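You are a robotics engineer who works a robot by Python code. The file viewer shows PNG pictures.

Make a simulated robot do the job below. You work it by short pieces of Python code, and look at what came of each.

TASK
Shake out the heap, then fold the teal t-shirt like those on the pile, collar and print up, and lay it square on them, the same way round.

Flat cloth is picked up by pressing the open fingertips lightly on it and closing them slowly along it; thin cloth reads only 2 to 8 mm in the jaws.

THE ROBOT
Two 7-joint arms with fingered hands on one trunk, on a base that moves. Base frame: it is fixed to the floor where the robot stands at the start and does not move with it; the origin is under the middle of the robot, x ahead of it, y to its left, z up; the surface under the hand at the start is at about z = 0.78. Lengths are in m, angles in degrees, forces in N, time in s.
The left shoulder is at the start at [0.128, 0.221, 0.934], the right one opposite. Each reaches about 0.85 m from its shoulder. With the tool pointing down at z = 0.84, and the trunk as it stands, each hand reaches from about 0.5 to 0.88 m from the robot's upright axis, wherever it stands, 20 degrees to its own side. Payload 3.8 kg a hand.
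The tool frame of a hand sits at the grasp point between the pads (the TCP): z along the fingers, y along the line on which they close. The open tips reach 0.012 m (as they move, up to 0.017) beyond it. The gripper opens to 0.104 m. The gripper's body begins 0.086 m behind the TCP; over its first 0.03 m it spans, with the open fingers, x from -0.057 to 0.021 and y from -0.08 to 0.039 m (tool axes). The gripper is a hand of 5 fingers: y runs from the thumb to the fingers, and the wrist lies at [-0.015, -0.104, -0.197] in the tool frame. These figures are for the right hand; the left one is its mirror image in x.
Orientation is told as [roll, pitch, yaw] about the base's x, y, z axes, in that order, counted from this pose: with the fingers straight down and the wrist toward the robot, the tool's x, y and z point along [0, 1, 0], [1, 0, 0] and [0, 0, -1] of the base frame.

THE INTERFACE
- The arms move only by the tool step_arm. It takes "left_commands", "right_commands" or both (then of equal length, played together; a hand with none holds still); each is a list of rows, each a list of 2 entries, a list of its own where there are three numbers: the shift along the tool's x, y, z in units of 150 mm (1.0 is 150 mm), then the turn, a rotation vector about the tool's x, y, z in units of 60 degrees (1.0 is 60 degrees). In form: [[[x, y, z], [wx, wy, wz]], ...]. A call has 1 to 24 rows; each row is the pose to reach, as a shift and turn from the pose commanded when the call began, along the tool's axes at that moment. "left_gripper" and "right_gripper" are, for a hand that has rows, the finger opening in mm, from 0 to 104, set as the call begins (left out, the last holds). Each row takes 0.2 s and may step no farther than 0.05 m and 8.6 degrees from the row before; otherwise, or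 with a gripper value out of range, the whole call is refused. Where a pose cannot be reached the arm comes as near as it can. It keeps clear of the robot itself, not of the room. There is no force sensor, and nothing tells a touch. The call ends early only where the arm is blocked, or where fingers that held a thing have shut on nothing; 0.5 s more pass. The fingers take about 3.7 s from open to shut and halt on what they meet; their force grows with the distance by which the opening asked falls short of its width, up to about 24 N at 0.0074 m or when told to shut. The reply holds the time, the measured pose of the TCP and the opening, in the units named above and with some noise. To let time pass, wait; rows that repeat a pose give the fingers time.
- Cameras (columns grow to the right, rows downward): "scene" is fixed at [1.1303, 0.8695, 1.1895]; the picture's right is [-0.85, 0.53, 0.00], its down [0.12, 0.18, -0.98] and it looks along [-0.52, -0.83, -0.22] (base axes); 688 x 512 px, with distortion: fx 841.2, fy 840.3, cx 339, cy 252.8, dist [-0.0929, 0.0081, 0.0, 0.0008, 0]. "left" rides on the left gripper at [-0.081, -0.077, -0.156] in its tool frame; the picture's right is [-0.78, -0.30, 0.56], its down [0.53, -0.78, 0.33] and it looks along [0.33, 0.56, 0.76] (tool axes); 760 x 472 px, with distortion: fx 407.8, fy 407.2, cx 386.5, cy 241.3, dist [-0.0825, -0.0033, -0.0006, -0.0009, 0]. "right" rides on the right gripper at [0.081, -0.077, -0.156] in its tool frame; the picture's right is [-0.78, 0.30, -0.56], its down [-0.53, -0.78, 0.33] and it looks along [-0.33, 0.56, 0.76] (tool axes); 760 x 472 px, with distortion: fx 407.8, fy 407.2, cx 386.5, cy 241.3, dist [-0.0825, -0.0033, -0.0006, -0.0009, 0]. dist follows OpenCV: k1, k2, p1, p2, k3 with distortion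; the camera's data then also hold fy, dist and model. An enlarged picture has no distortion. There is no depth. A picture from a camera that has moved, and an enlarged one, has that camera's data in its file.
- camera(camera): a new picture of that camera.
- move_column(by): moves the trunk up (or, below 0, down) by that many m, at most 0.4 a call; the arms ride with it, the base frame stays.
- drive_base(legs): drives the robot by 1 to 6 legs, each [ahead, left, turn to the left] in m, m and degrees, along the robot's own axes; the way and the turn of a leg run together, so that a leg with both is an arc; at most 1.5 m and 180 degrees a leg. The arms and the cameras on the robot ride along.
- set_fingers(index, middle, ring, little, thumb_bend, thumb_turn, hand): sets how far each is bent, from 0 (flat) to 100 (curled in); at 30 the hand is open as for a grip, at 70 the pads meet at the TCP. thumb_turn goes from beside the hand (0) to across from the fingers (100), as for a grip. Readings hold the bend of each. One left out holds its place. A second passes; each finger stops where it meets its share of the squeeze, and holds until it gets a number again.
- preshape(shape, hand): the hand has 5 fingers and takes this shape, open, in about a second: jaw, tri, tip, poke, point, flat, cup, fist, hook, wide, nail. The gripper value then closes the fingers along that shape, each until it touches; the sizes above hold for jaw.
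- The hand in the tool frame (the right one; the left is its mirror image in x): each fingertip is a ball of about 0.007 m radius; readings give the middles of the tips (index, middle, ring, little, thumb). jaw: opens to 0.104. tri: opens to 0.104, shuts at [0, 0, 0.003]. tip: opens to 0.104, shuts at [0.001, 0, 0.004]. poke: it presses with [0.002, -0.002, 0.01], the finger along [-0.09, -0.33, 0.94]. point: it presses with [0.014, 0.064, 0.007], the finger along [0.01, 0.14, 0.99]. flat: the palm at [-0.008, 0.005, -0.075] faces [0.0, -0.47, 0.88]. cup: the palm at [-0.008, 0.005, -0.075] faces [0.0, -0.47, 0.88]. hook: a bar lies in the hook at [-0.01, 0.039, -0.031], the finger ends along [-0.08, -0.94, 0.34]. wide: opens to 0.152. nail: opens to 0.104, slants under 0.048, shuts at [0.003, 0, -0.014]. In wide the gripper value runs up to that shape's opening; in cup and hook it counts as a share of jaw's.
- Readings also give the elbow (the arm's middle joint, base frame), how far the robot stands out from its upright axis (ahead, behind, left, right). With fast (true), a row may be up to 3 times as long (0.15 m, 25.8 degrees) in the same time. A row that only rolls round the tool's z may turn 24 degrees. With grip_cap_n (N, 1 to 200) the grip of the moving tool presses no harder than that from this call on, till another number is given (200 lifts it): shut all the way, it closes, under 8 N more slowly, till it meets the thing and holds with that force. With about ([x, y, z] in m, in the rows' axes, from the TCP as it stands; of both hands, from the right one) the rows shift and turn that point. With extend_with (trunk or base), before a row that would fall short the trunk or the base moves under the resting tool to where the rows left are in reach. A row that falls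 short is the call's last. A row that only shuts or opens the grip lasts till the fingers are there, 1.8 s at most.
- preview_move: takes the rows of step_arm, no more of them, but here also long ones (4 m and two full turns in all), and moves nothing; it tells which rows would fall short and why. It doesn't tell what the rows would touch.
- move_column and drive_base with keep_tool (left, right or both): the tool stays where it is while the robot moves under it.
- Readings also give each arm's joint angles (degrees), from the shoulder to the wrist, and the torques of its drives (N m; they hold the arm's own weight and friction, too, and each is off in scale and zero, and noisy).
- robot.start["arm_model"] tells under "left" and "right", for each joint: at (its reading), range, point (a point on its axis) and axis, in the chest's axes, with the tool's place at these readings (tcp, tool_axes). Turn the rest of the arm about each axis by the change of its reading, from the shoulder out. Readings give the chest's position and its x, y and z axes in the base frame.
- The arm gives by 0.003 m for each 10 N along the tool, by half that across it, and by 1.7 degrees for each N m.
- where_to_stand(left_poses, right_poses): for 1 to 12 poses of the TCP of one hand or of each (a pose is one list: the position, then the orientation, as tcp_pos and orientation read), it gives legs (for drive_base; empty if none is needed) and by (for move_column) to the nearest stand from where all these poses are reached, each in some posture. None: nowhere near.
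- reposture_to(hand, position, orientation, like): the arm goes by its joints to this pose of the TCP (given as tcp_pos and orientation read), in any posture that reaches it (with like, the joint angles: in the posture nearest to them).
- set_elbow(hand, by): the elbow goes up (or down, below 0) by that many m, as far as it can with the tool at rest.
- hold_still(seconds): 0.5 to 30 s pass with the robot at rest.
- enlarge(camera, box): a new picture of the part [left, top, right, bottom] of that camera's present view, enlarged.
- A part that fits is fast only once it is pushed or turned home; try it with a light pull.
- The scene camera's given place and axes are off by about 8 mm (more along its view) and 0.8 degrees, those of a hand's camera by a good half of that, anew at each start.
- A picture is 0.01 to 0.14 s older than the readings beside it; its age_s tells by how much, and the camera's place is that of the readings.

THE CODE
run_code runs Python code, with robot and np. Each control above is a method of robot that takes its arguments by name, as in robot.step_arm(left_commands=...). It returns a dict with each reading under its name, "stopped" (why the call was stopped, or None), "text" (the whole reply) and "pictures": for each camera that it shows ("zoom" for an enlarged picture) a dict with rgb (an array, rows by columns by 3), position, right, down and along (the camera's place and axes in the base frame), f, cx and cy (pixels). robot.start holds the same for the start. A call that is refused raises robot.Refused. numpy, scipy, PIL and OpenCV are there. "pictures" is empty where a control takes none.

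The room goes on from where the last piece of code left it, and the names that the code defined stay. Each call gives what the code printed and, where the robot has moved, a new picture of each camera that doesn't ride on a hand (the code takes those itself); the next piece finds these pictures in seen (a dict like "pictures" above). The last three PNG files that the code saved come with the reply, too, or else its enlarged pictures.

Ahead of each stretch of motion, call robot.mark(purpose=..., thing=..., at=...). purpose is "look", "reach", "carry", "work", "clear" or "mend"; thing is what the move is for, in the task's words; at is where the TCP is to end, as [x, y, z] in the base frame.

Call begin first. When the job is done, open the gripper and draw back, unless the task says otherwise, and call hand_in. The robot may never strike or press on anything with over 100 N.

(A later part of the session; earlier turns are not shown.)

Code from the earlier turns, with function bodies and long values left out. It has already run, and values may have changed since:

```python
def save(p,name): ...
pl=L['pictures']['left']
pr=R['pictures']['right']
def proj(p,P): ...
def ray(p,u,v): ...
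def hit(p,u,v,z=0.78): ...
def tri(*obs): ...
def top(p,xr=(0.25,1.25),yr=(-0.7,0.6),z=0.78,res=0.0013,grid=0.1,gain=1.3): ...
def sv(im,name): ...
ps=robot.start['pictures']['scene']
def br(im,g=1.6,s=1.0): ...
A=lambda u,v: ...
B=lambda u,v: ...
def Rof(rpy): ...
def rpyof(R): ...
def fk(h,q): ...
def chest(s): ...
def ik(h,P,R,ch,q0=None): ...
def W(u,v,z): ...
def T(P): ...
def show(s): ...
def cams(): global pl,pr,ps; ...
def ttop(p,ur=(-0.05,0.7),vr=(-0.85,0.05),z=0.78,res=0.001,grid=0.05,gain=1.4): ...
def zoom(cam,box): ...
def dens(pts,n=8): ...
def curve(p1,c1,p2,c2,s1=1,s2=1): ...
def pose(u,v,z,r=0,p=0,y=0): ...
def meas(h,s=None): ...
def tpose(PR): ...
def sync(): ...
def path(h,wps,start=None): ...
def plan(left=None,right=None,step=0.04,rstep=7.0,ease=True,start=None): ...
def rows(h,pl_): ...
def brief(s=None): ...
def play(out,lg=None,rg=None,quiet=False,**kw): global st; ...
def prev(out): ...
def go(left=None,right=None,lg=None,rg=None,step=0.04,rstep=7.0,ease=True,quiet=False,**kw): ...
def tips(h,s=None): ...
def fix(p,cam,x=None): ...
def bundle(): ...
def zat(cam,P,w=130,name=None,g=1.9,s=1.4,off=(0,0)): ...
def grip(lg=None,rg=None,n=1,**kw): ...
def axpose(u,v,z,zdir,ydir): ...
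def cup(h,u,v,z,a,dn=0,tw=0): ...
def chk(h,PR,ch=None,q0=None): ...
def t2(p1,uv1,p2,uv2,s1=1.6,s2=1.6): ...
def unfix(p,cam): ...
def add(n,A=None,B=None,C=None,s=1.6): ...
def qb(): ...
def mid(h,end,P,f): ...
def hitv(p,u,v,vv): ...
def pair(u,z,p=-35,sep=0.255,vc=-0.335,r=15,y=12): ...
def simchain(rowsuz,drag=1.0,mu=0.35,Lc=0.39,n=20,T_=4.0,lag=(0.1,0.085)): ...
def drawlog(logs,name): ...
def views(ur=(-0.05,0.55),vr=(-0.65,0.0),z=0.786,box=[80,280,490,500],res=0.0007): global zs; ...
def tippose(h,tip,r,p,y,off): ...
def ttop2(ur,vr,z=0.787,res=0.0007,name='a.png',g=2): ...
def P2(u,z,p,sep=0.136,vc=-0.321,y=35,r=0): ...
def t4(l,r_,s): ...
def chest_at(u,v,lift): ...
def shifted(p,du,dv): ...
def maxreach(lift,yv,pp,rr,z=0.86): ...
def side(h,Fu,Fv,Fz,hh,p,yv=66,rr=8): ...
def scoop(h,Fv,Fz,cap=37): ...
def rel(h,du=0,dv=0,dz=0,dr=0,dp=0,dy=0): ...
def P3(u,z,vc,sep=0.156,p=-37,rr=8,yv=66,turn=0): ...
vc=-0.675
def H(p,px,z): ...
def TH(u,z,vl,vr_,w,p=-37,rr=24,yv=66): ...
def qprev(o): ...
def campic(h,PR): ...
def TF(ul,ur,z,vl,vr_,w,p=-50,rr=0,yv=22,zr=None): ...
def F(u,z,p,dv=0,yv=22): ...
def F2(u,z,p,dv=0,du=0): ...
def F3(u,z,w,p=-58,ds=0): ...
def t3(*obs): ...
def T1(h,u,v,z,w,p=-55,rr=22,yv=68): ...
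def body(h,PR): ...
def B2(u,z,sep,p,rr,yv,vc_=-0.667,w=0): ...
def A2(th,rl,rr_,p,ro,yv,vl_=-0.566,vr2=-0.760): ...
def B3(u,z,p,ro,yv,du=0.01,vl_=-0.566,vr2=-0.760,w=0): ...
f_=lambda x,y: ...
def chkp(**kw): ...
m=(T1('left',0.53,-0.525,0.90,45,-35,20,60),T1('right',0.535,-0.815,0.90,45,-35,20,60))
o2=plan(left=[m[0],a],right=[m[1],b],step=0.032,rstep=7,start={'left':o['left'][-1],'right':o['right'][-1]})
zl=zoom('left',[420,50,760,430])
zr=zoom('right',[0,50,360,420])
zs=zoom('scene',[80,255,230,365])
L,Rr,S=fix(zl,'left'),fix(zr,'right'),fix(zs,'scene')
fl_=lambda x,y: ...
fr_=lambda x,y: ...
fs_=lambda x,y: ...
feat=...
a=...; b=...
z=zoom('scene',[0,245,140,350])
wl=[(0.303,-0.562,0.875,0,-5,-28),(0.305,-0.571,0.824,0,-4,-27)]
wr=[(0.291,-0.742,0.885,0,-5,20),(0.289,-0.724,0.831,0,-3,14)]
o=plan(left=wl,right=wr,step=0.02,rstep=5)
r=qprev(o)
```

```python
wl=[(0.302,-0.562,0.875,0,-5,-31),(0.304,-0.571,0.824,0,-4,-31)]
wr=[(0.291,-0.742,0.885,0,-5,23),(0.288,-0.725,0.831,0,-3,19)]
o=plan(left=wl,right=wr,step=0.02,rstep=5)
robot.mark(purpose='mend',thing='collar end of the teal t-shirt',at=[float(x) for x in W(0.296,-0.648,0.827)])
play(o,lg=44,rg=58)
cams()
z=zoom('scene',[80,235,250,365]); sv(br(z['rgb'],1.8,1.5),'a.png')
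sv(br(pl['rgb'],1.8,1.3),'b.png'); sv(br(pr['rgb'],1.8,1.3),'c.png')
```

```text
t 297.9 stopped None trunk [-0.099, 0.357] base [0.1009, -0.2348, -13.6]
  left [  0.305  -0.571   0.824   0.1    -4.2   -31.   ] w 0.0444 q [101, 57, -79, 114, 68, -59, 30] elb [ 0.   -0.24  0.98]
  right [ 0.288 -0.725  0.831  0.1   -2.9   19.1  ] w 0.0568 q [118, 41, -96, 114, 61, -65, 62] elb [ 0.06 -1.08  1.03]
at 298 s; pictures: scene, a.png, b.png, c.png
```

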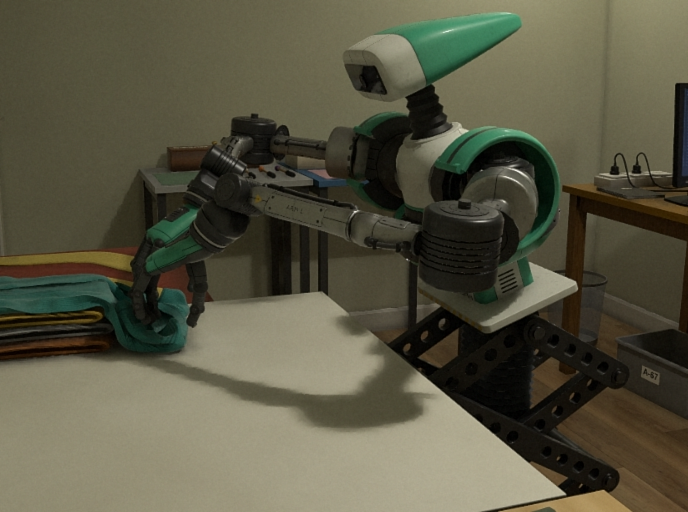

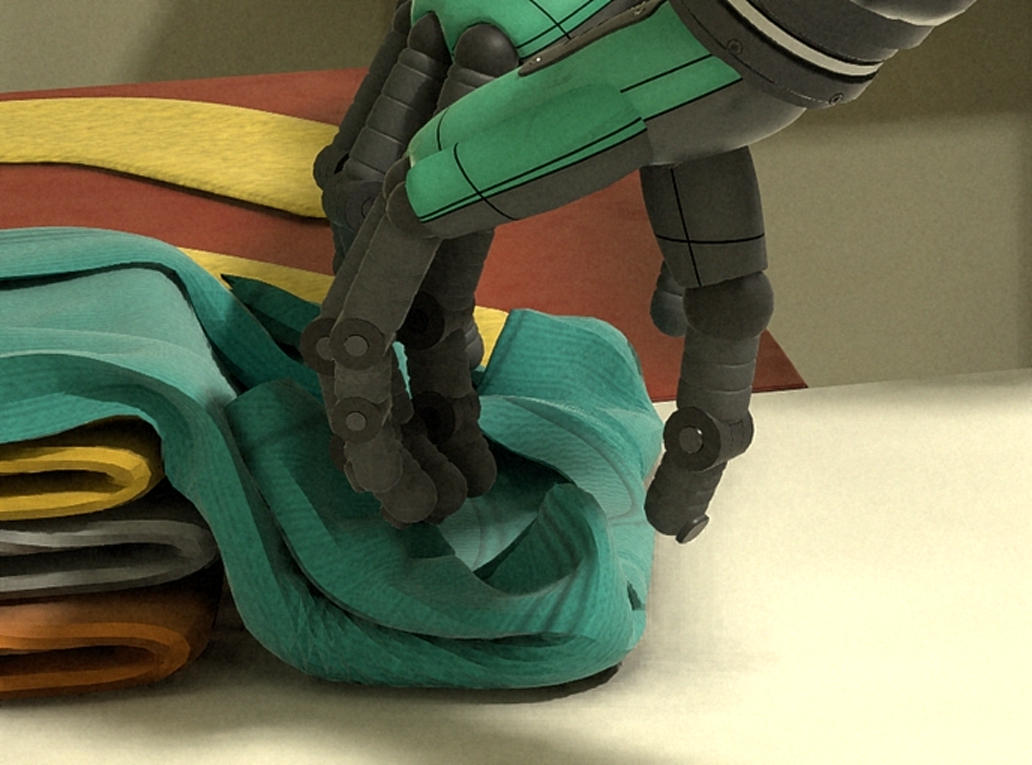

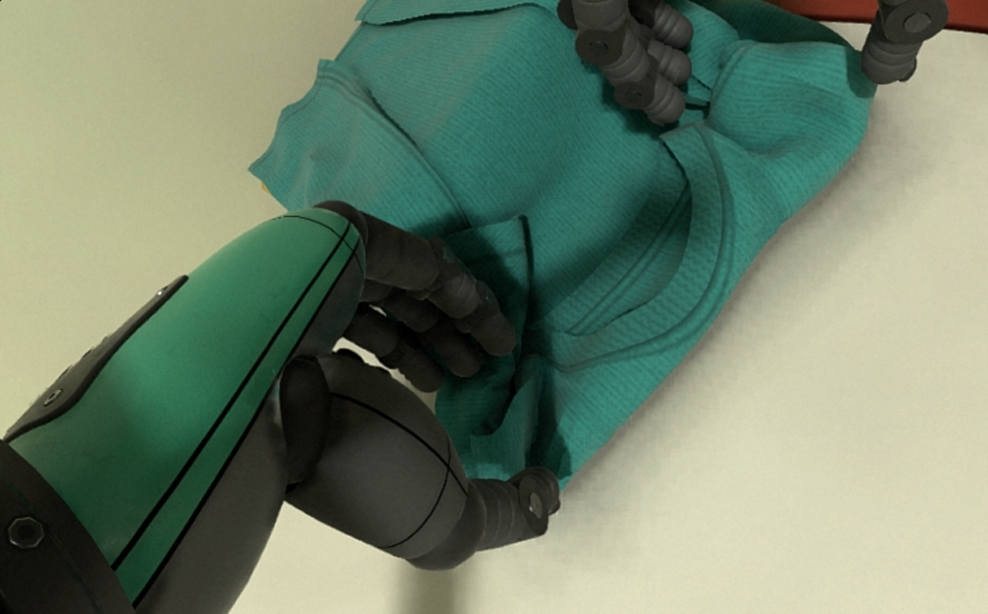

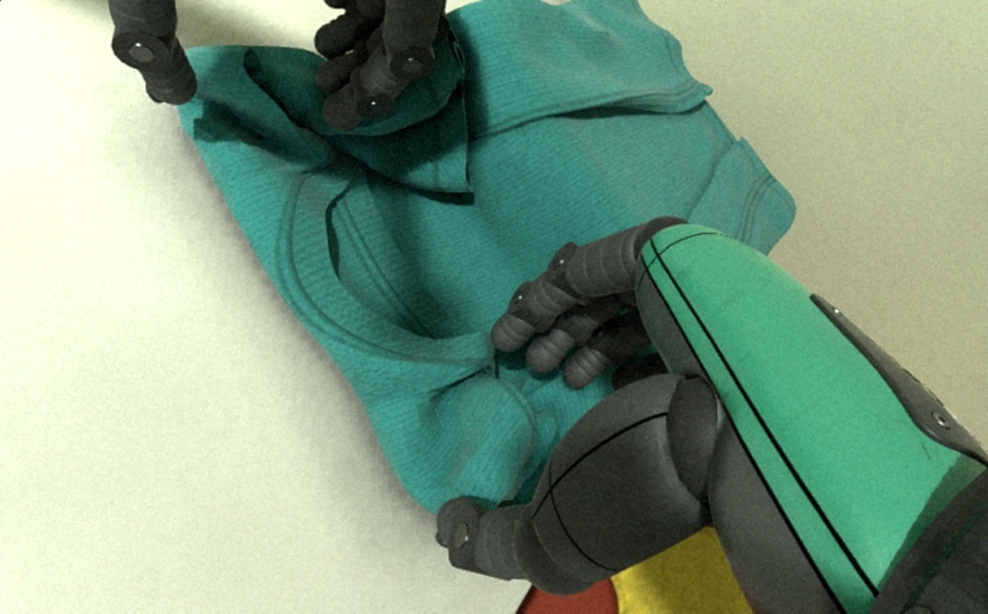

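```python
o=plan(left=[(0.302,-0.574,0.816,0,-4,-31)],right=[(0.285,-0.726,0.825,0,-3,19)],step=0.002,rstep=3)
for h in o: o[h]+= [o[h][-1]]*max(0,10-len(o[h]))
play(o,lg=0,rg=0)
cams()
z=zoom('scene',[80,235,250,365]); sv(br(z['rgb'],1.8,1.5),'a.png')
sv(br(pl['rgb'],1.8,1.3),'b.png'); sv(br(pr['rgb'],1.8,1.3),'c.png')
```

```text
t 300.3 stopped None trunk [-0.099, 0.357] base [0.1009, -0.2348, -13.6]
  left [  0.303  -0.574   0.816   0.1    -4.2   -31.   ] w 0.0 q [102, 57, -81, 114, 68, -58, 31] elb [ 0.01 -0.24  0.98]
  right [ 0.286 -0.726  0.825  0.1   -2.9   19.1  ] w 0.0 q [118, 41, -97, 115, 61, -64, 63] elb [ 0.06 -1.08  1.03]
at 301 s; pictures: scene, a.png, b.png, c.png
```

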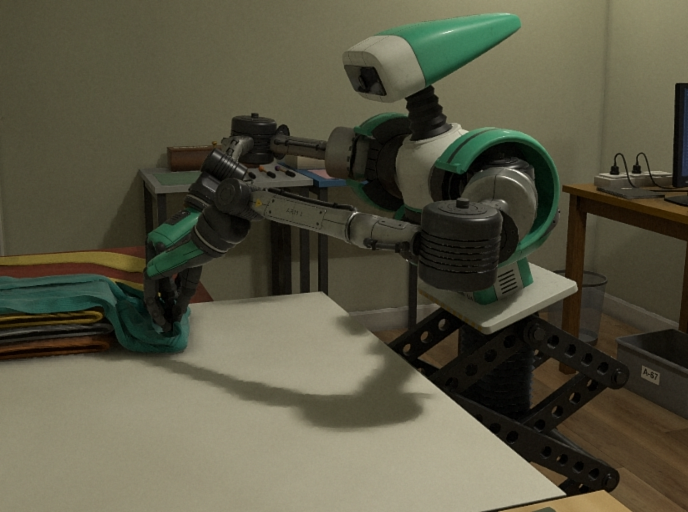

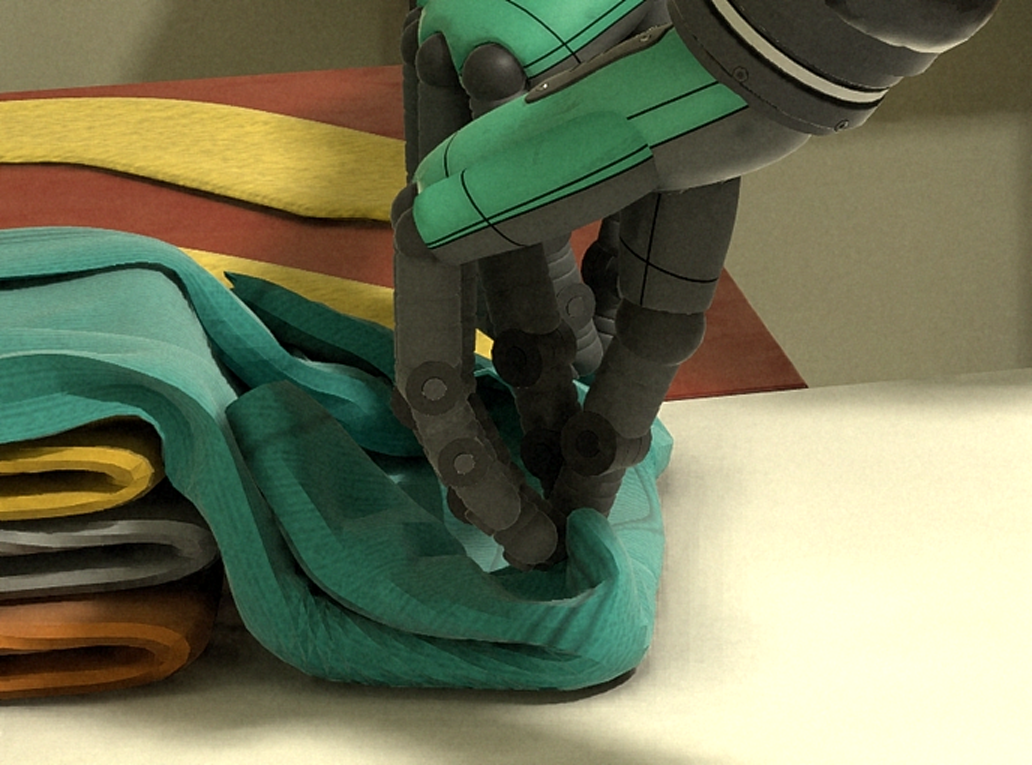

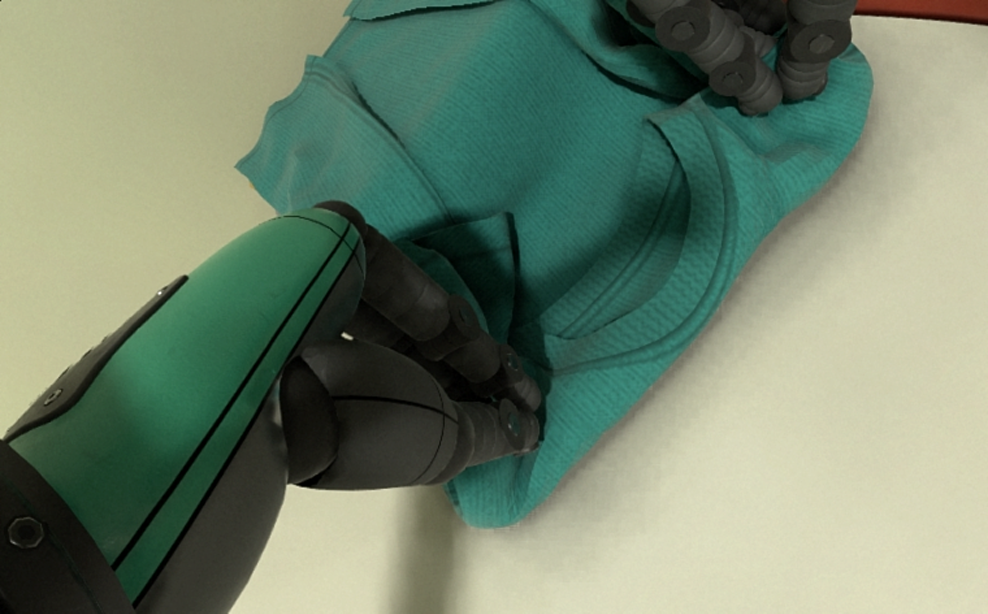

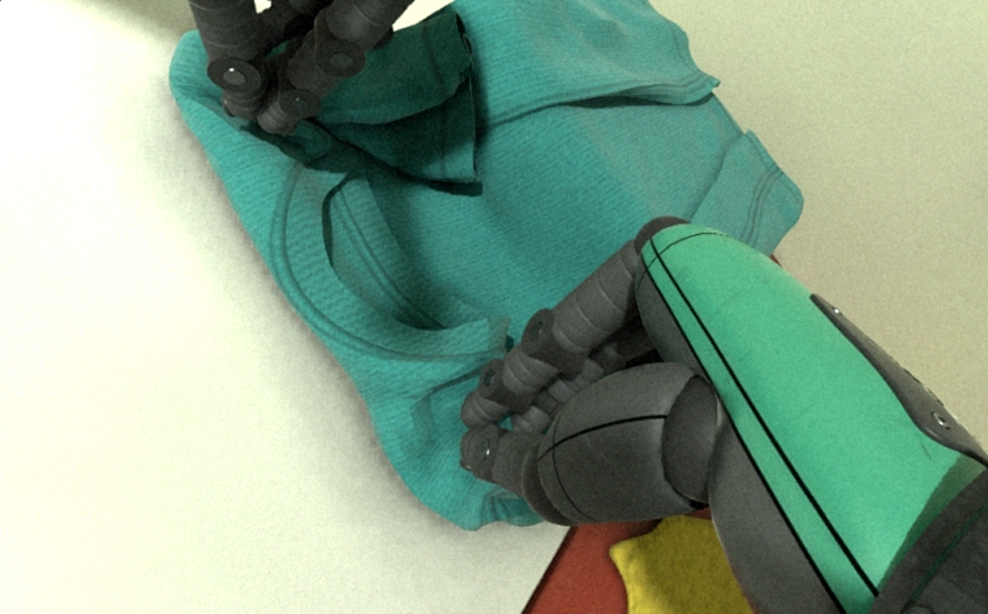

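```python
z=zoom('left',[470,0,700,170]); sv(br(z['rgb'],2.6,1.2),'a.png'); ZL=fix(z,'left')
z=zoom('right',[110,0,340,170]); sv(br(z['rgb'],2.8,1.2),'b.png'); ZR=fix(z,'right')
z=zoom('scene',[135,295,205,350]); sv(br(z['rgb'],2.4,1.2),'c.png')
for h in ('left','right'): print(np.round([T(p) for p in tips(h)],3))
```

```text
[[ 0.303 -0.581  0.813]
 [ 0.311 -0.565  0.812]
 [ 0.316 -0.55   0.817]
 [ 0.325 -0.537  0.829]
 [ 0.296 -0.57   0.811]]
[[ 0.284 -0.72   0.822]
 [ 0.293 -0.735  0.82 ]
 [ 0.298 -0.75   0.825]
 [ 0.31  -0.764  0.838]
 [ 0.275 -0.73   0.822]]
at 302 s; pictures: a.png, b.png, c.png
```

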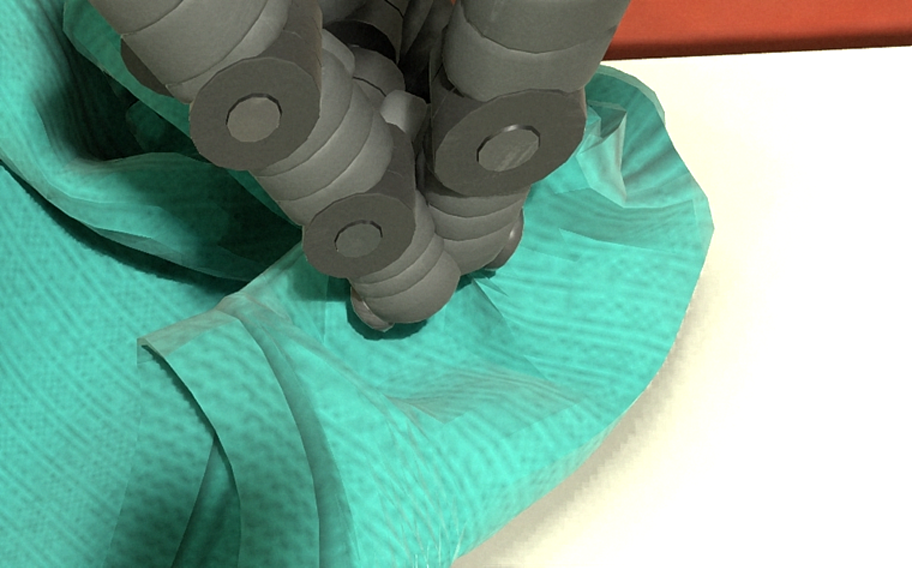

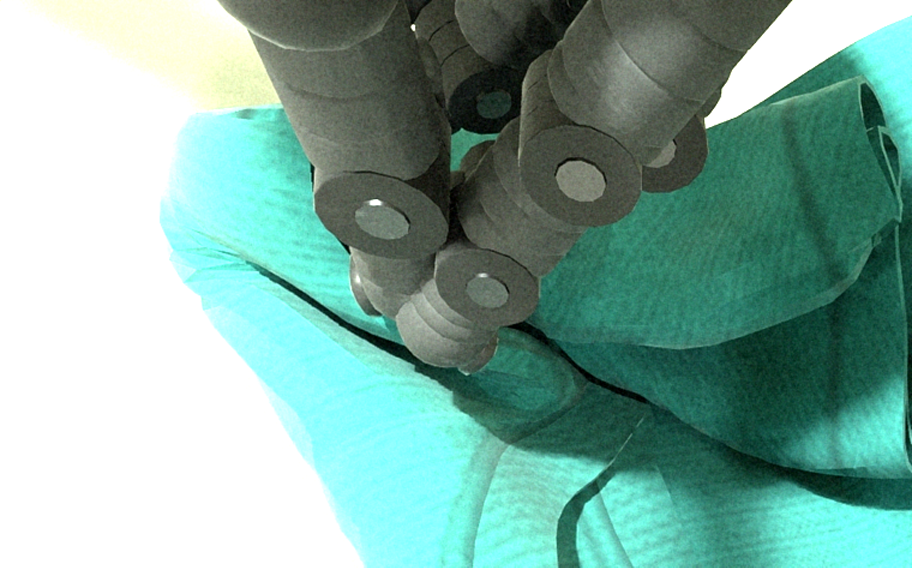

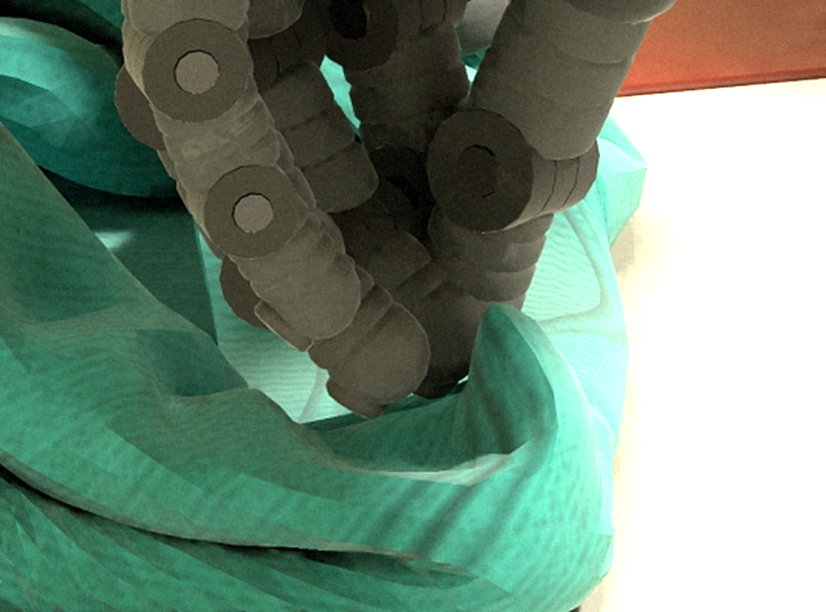

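```python
FL,FR=fix(pl,'left'),fix(pr,'right')
print('tip R',t3((FL,(645/1.3,120/1.3)),(FR,(507/1.3,318/1.3))))
print('back rib',[np.round(T(hit(FR,x/1.3,y/1.3,0.79)),3).tolist() for x,y in [(372,182),(390,235),(420,275),(460,305)]])
print('front rib',[np.round(T(hit(FR,x/1.3,y/1.3,0.818)),3).tolist() for x,y in [(328,215),(335,265),(370,308),(430,330)]])
wl=[(0.302,-0.565,0.85,0,-5,-33),(0.30,-0.52,0.885,0,-10,-45)]
wr=[(0.292,-0.718,0.856,0,-3,14),(0.318,-0.688,0.845,0,-1,4)]
o=plan(left=wl,right=wr,step=0.014,rstep=4)
r=qprev(o); print(len(o['left']),r['text'][:30],body('left',pose(*wl[-1])),body('right',pose(*wr[-1])))
play(o,lg=44,rg=28)
cams()
z=zoom('scene',[80,235,250,365]); sv(br(z['rgb'],1.8,1.5),'a.png')
sv(br(pl['rgb'],1.8,1.3),'b.png'); sv(br(pr['rgb'],1.8,1.3),'c.png')
```

```text
tip R (array([ 0.325, -0.704,  0.815]), array([0.004, 0.004]))
back rib [[0.345, -0.619, 0.79], [0.332, -0.644, 0.79], [0.33, -0.666, 0.79], [0.336, -0.688, 0.79]]
front rib [[0.294, -0.63, 0.818], [0.282, -0.646, 0.818], [0.281, -0.665, 0.818], [0.294, -0.685, 0.818]]
8 every row is in reach
left fin {'cam': [0.17, -0.505, 1.025], 'wrist': [0.214, -0.413, 1.061], 'heel': [0.232, -0.452, 0.97]} {'cam': [0.233, -0.613, 1.0], 'wrist': [0.212, -0.71, 1.04], 'heel': [0.236, -0.694, 0.944]}
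t 303.9 stopped None trunk [-0.099, 0.357] base [0.1009, -0.2348, -13.6]
  left [  0.3    -0.52    0.886  -0.2   -10.1   -45.1  ] w 0.043 q [102, 67, -72, 111, 93, -55, -2] elb [-0.04 -0.21  0.99]
  right [ 0.319 -0.688  0.845 -0.    -1.     3.8  ] w 0.0283 q [120, 26, -96, 101, 63, -75, 75] elb [ 0.09 -1.02  1.05]
at 304 s; pictures: scene, a.png, b.png, c.png
```

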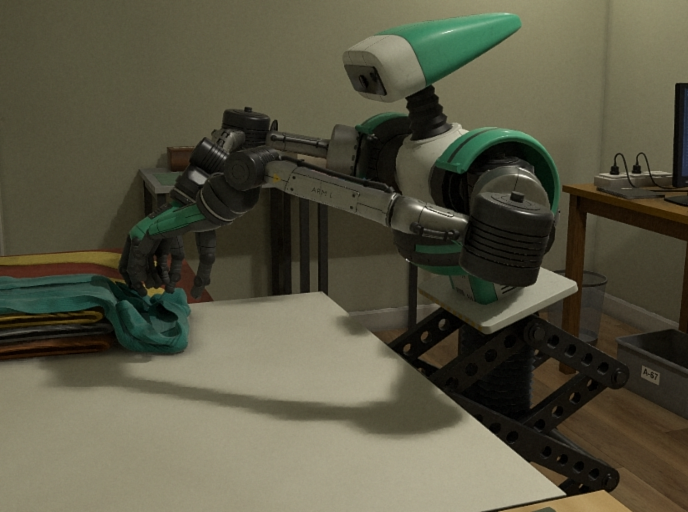

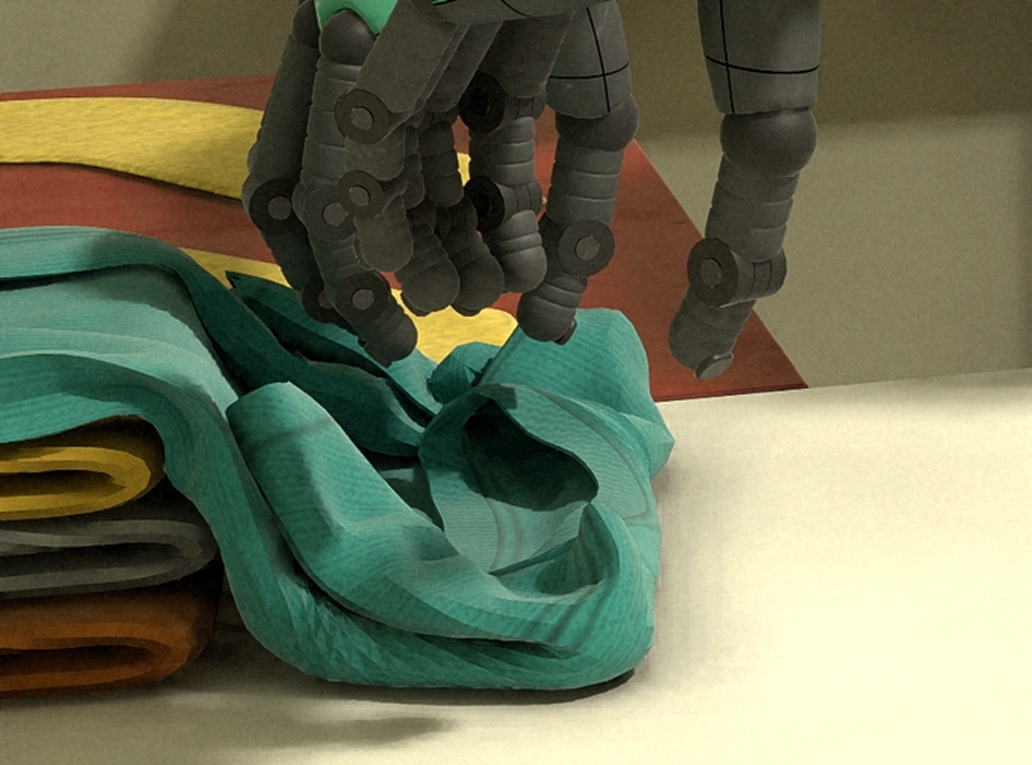

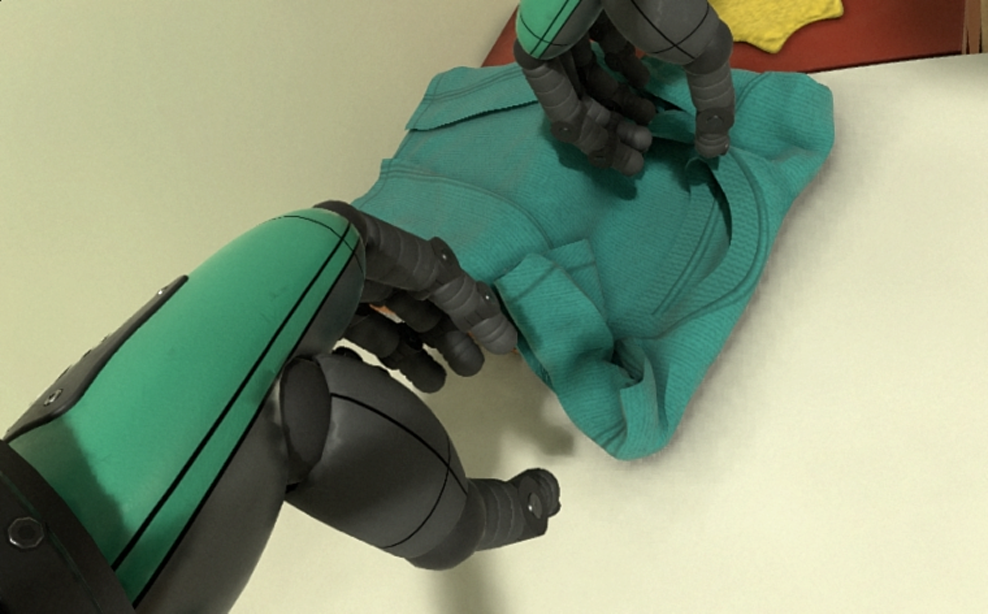

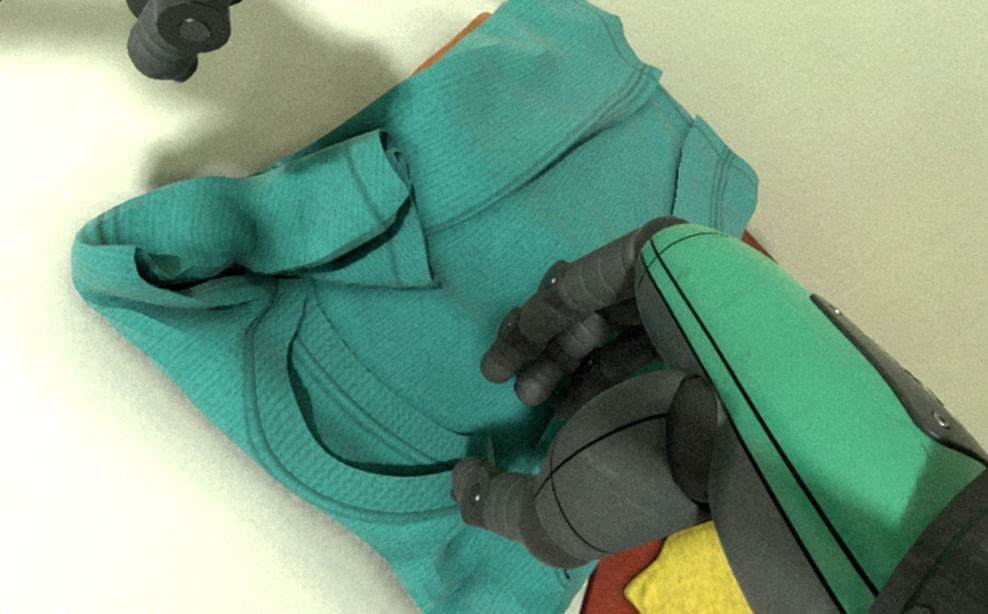

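```python
cams()
print(brief())
sv(br(pr['rgb'],1.0,1.0) if False else pr['rgb'],'r.png'); sv(pl['rgb'],'l.png'); sv(ps['rgb'],'s.png')
```

```text
t 303.9 stopped None trunk [-0.099, 0.357] base [0.1009, -0.2348, -13.6]
  left [  0.3    -0.52    0.886  -0.2   -10.1   -45.1  ] w 0.043 q [102, 67, -72, 111, 93, -55, -2] elb [-0.04 -0.21  0.99]
  right [ 0.319 -0.688  0.845 -0.    -1.     3.8  ] w 0.0283 q [120, 26, -96, 101, 63, -75, 75] elb [ 0.09 -1.02  1.05]
None
at 304 s; pictures: r.png, l.png, s.png
```

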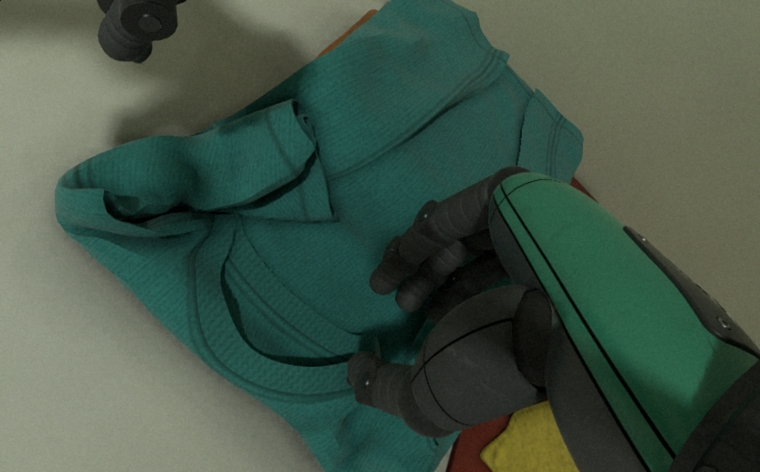

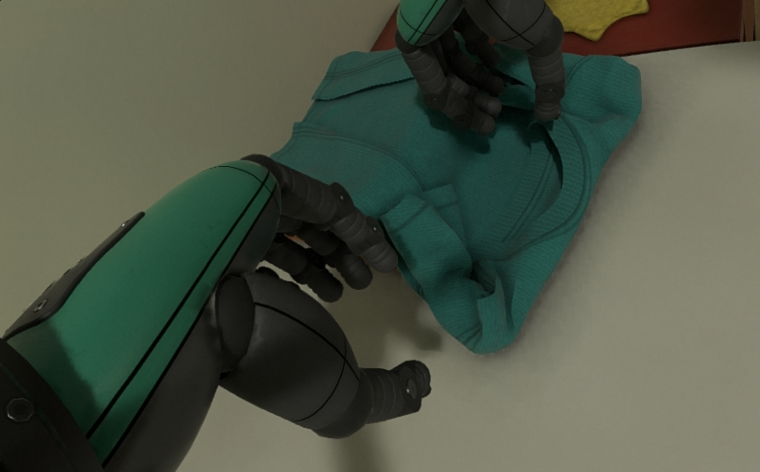

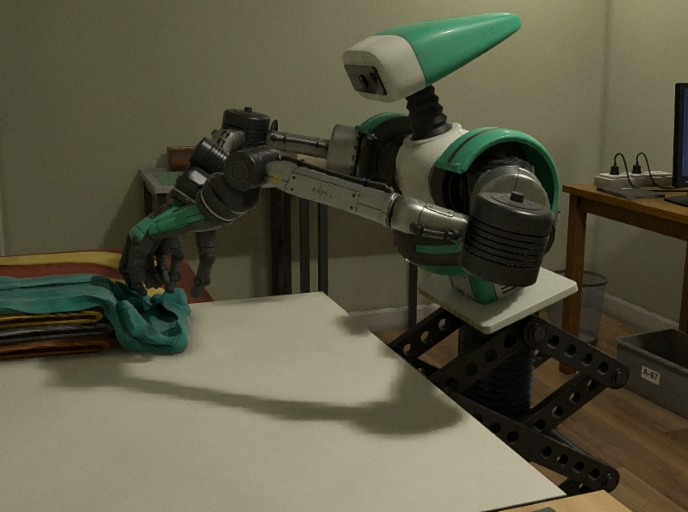

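```python
print(tips('right'))
print(tips('left'))
z1=zoom('right',[40,80,460,420]); 
z2=zoom('left',[360,40,680,360])
z3=zoom('scene',[0,230,240,400])
print(type(z1))
try:
    sv(br(z1['rgb']),'r.png'); sv(br(z2['rgb']),'l.png'); sv(br(z3['rgb']),'s.png')
except Exception as e: print(e)
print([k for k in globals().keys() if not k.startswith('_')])
```

```text
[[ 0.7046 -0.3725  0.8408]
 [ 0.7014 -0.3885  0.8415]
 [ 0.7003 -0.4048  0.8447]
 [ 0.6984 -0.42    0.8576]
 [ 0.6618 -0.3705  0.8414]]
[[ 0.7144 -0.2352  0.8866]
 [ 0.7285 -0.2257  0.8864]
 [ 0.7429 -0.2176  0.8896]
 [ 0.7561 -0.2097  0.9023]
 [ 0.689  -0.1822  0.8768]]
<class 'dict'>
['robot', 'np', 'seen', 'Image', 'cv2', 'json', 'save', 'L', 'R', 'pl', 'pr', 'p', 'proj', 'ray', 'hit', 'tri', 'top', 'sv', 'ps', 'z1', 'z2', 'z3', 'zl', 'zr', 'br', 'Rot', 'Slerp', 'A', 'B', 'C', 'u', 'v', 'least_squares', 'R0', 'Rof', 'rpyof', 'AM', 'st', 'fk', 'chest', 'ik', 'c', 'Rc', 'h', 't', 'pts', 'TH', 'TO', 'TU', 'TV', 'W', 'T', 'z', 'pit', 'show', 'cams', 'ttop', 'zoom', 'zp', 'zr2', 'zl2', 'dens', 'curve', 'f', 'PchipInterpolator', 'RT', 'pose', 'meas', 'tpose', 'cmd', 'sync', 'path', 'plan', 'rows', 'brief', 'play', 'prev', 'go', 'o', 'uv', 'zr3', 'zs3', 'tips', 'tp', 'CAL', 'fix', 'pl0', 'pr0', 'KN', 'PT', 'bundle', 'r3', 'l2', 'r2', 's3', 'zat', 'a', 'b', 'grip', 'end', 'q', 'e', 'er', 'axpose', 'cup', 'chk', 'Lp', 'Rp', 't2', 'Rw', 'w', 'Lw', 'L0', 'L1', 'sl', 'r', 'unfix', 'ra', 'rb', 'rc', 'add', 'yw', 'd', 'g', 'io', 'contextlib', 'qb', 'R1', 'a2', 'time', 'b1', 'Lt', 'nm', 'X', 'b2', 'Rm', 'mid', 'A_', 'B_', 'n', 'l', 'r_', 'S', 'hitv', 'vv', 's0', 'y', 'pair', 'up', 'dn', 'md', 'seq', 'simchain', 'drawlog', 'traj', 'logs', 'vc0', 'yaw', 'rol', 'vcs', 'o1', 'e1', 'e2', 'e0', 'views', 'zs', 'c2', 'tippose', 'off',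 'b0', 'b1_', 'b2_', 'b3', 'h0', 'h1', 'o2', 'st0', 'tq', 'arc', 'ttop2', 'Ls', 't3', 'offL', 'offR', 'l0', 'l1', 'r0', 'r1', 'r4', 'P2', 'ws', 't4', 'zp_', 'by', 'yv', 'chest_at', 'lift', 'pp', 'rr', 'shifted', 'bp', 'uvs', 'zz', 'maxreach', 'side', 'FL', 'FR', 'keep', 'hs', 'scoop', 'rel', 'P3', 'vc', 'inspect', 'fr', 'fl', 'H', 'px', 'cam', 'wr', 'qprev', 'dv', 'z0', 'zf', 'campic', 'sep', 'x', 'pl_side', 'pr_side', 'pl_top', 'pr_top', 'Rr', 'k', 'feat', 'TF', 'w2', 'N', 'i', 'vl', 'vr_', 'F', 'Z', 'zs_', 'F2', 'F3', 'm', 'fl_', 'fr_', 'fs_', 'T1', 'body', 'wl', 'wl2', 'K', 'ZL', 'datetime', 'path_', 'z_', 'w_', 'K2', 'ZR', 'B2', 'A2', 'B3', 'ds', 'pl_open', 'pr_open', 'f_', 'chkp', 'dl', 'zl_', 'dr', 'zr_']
at 304 s; pictures: r.png, l.png, s.png
```

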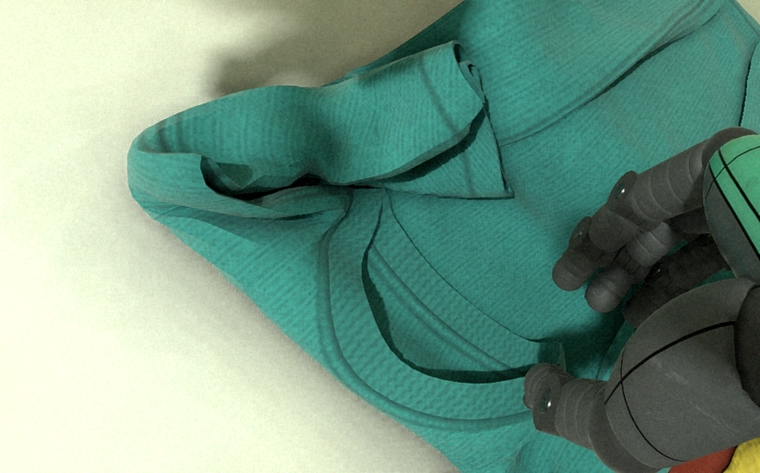

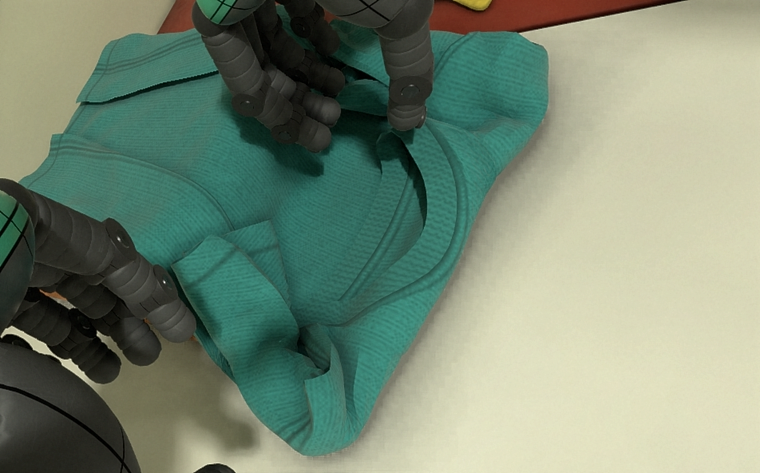

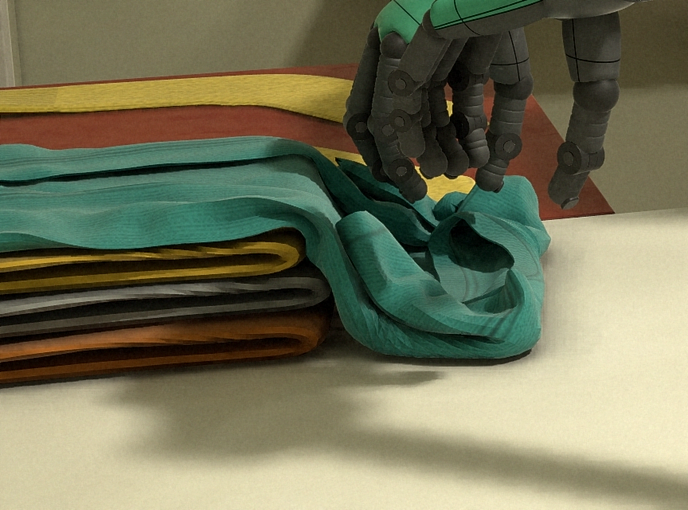

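```python
robot.mark(purpose='mend',thing='teal t-shirt collar',at=list(W(0.324,-0.680,0.798)))
o=plan(right=[pose(0.324,-0.682,0.825,0,-1,4),pose(0.324,-0.680,0.799,0,-1,4)],step=0.015)
print(qprev(o)['text'][:80])
play(o,rg=28)
cams()
z1=zoom('right',[200,180,520,440]); z2=zoom('left',[400,40,660,260])
sv(br(z1['rgb']),'r.png'); sv(br(z2['rgb']),'l.png')
```

```text
every row is in reach
right fingertips at the last pose, as now bent (base frame
t 305.1 stopped None trunk [-0.099, 0.357] base [0.1009, -0.2348, -13.6]
  left [  0.301  -0.519   0.885  -0.2   -10.1   -45.   ] w 0.043 q [102, 67, -72, 111, 93, -55, -2] elb [-0.04 -0.21  0.99]
  right [ 0.325 -0.68   0.799 -0.    -1.1    3.9  ] w 0.0283 q [116, 25, -98, 99, 58, -72, 78] elb [ 0.1  -1.01  1.03]
at 305 s; pictures: scene, r.png, l.png
```

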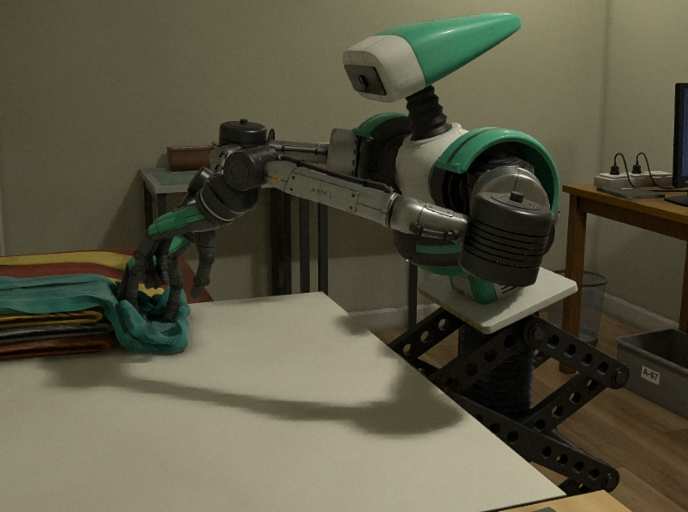

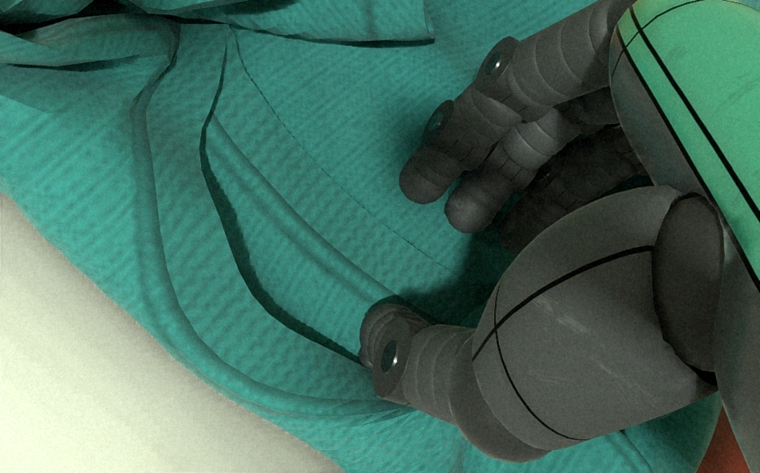

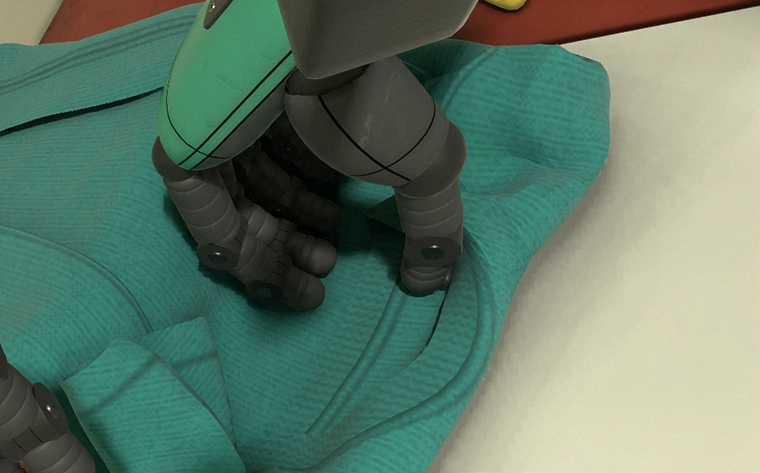

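```python
o={'right':[pose(0.324-0.001*i,-0.680,0.799-0.0006*i,0,-1,4) for i in range(1,7)]}
play(o,rg=0)
r=robot.hold_still(seconds=0.5); 
cams(); 
z1=zoom('right',[200,180,520,440]); z2=zoom('left',[400,40,660,260])
sv(br(z1['rgb']),'r.png'); sv(br(z2['rgb']),'l.png'); print(r['text'][:600])
```

```text
t 307.0 stopped None trunk [-0.099, 0.357] base [0.1009, -0.2348, -13.6]
  left [  0.3    -0.519   0.885  -0.2   -10.1   -45.   ] w 0.043 q [102, 67, -72, 111, 93, -55, -2] elb [-0.04 -0.21  0.99]
  right [ 0.319 -0.68   0.797 -0.    -1.1    3.9  ] w 0.0 q [116, 25, -98, 100, 58, -73, 79] elb [ 0.1  -1.01  1.03]
time_s: 307.6
left_tcp_pos: [0.7049, -0.2067, 0.8853]
left_orientation: [-0.2, -10.1, -58.6]
left_width: 0.043
left_shape: jaw
left_bend: [53.0, 53.0, 53.0, 53.0, 54.0, 100.0]
left_fingertips: [[-0.0061, 0.0293, 0.0041], [0.0109, 0.0284, 0.0041], [0.0274, 0.0296, 0.001], [0.0427, 0.0319, -0.0115], [-0.0003, -0.03, 0.0035]]
left_joint angles: [102.1, 67.1, -71.7, 110.8, 93.2, -55.0, -1.6]
left_joint torques: [11.85, 1.51, 8.27, -1.11, 0.05, 0.97, -0.01]
left_elbow: [0.4491, 0.173, 0.9919]
right_tcp_pos: [0.6849, -0.3671, 0.7965]
right_orientation: [0.0, -1.2, -9.8]
right_width: 0.0
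right_shape:
at 308 s; pictures: scene, r.png, l.png
```

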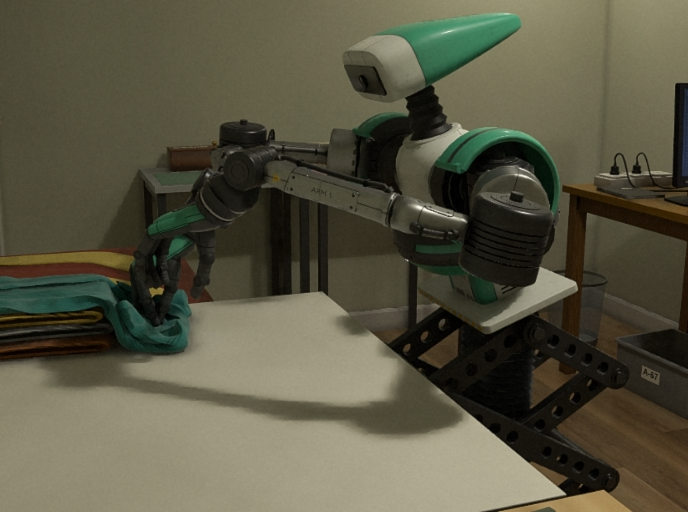

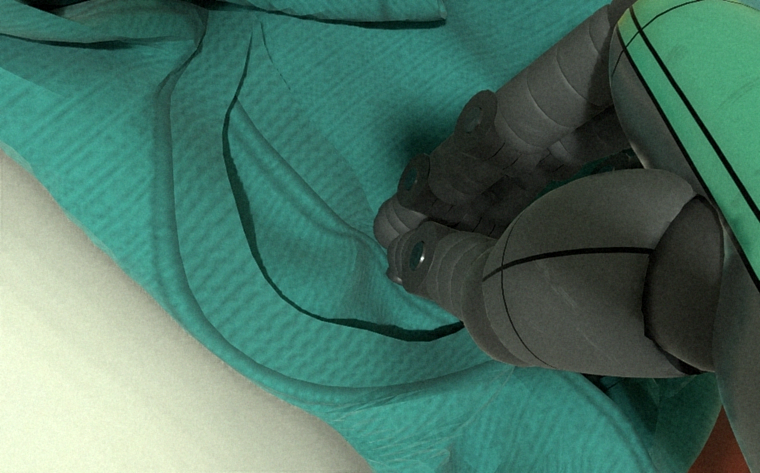

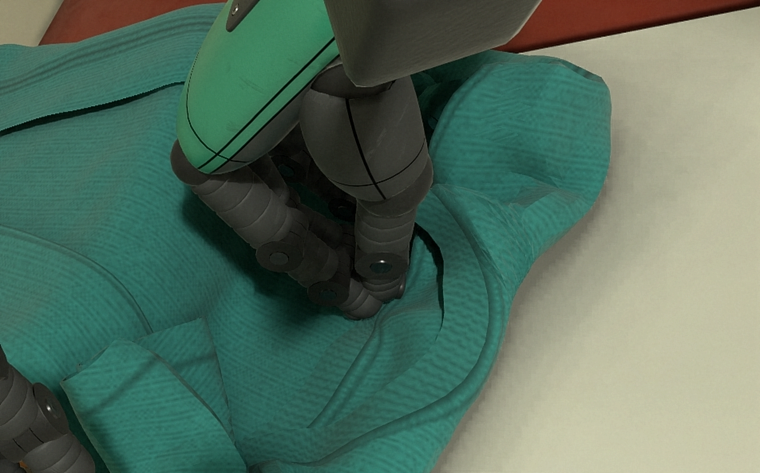

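```python
robot.mark(purpose='mend',thing='teal t-shirt collar',at=list(W(0.30,-0.677,0.838)))
o=plan(right=[pose(0.316,-0.680,0.815,0,-3,4),pose(0.300,-0.677,0.838,0,-6,4)],step=0.015)
play(o)
cams(); 
z1=zoom('right',[160,150,560,460]); z2=zoom('left',[380,20,700,330])
sv(br(z1['rgb']),'r.png'); sv(br(z2['rgb']),'l.png')
```

```text
t 308.9 stopped None trunk [-0.099, 0.357] base [0.1008, -0.2348, -13.6]
  left [  0.301  -0.519   0.885  -0.3   -10.1   -45.   ] w 0.043 q [102, 67, -72, 111, 93, -55, -2] elb [-0.04 -0.21  0.99]
  right [ 0.301 -0.677  0.838  0.1   -6.1    3.9  ] w 0.0 q [121, 27, -98, 108, 56, -76, 83] elb [ 0.09 -1.02  1.05]
at 309 s; pictures: scene, r.png, l.png
```

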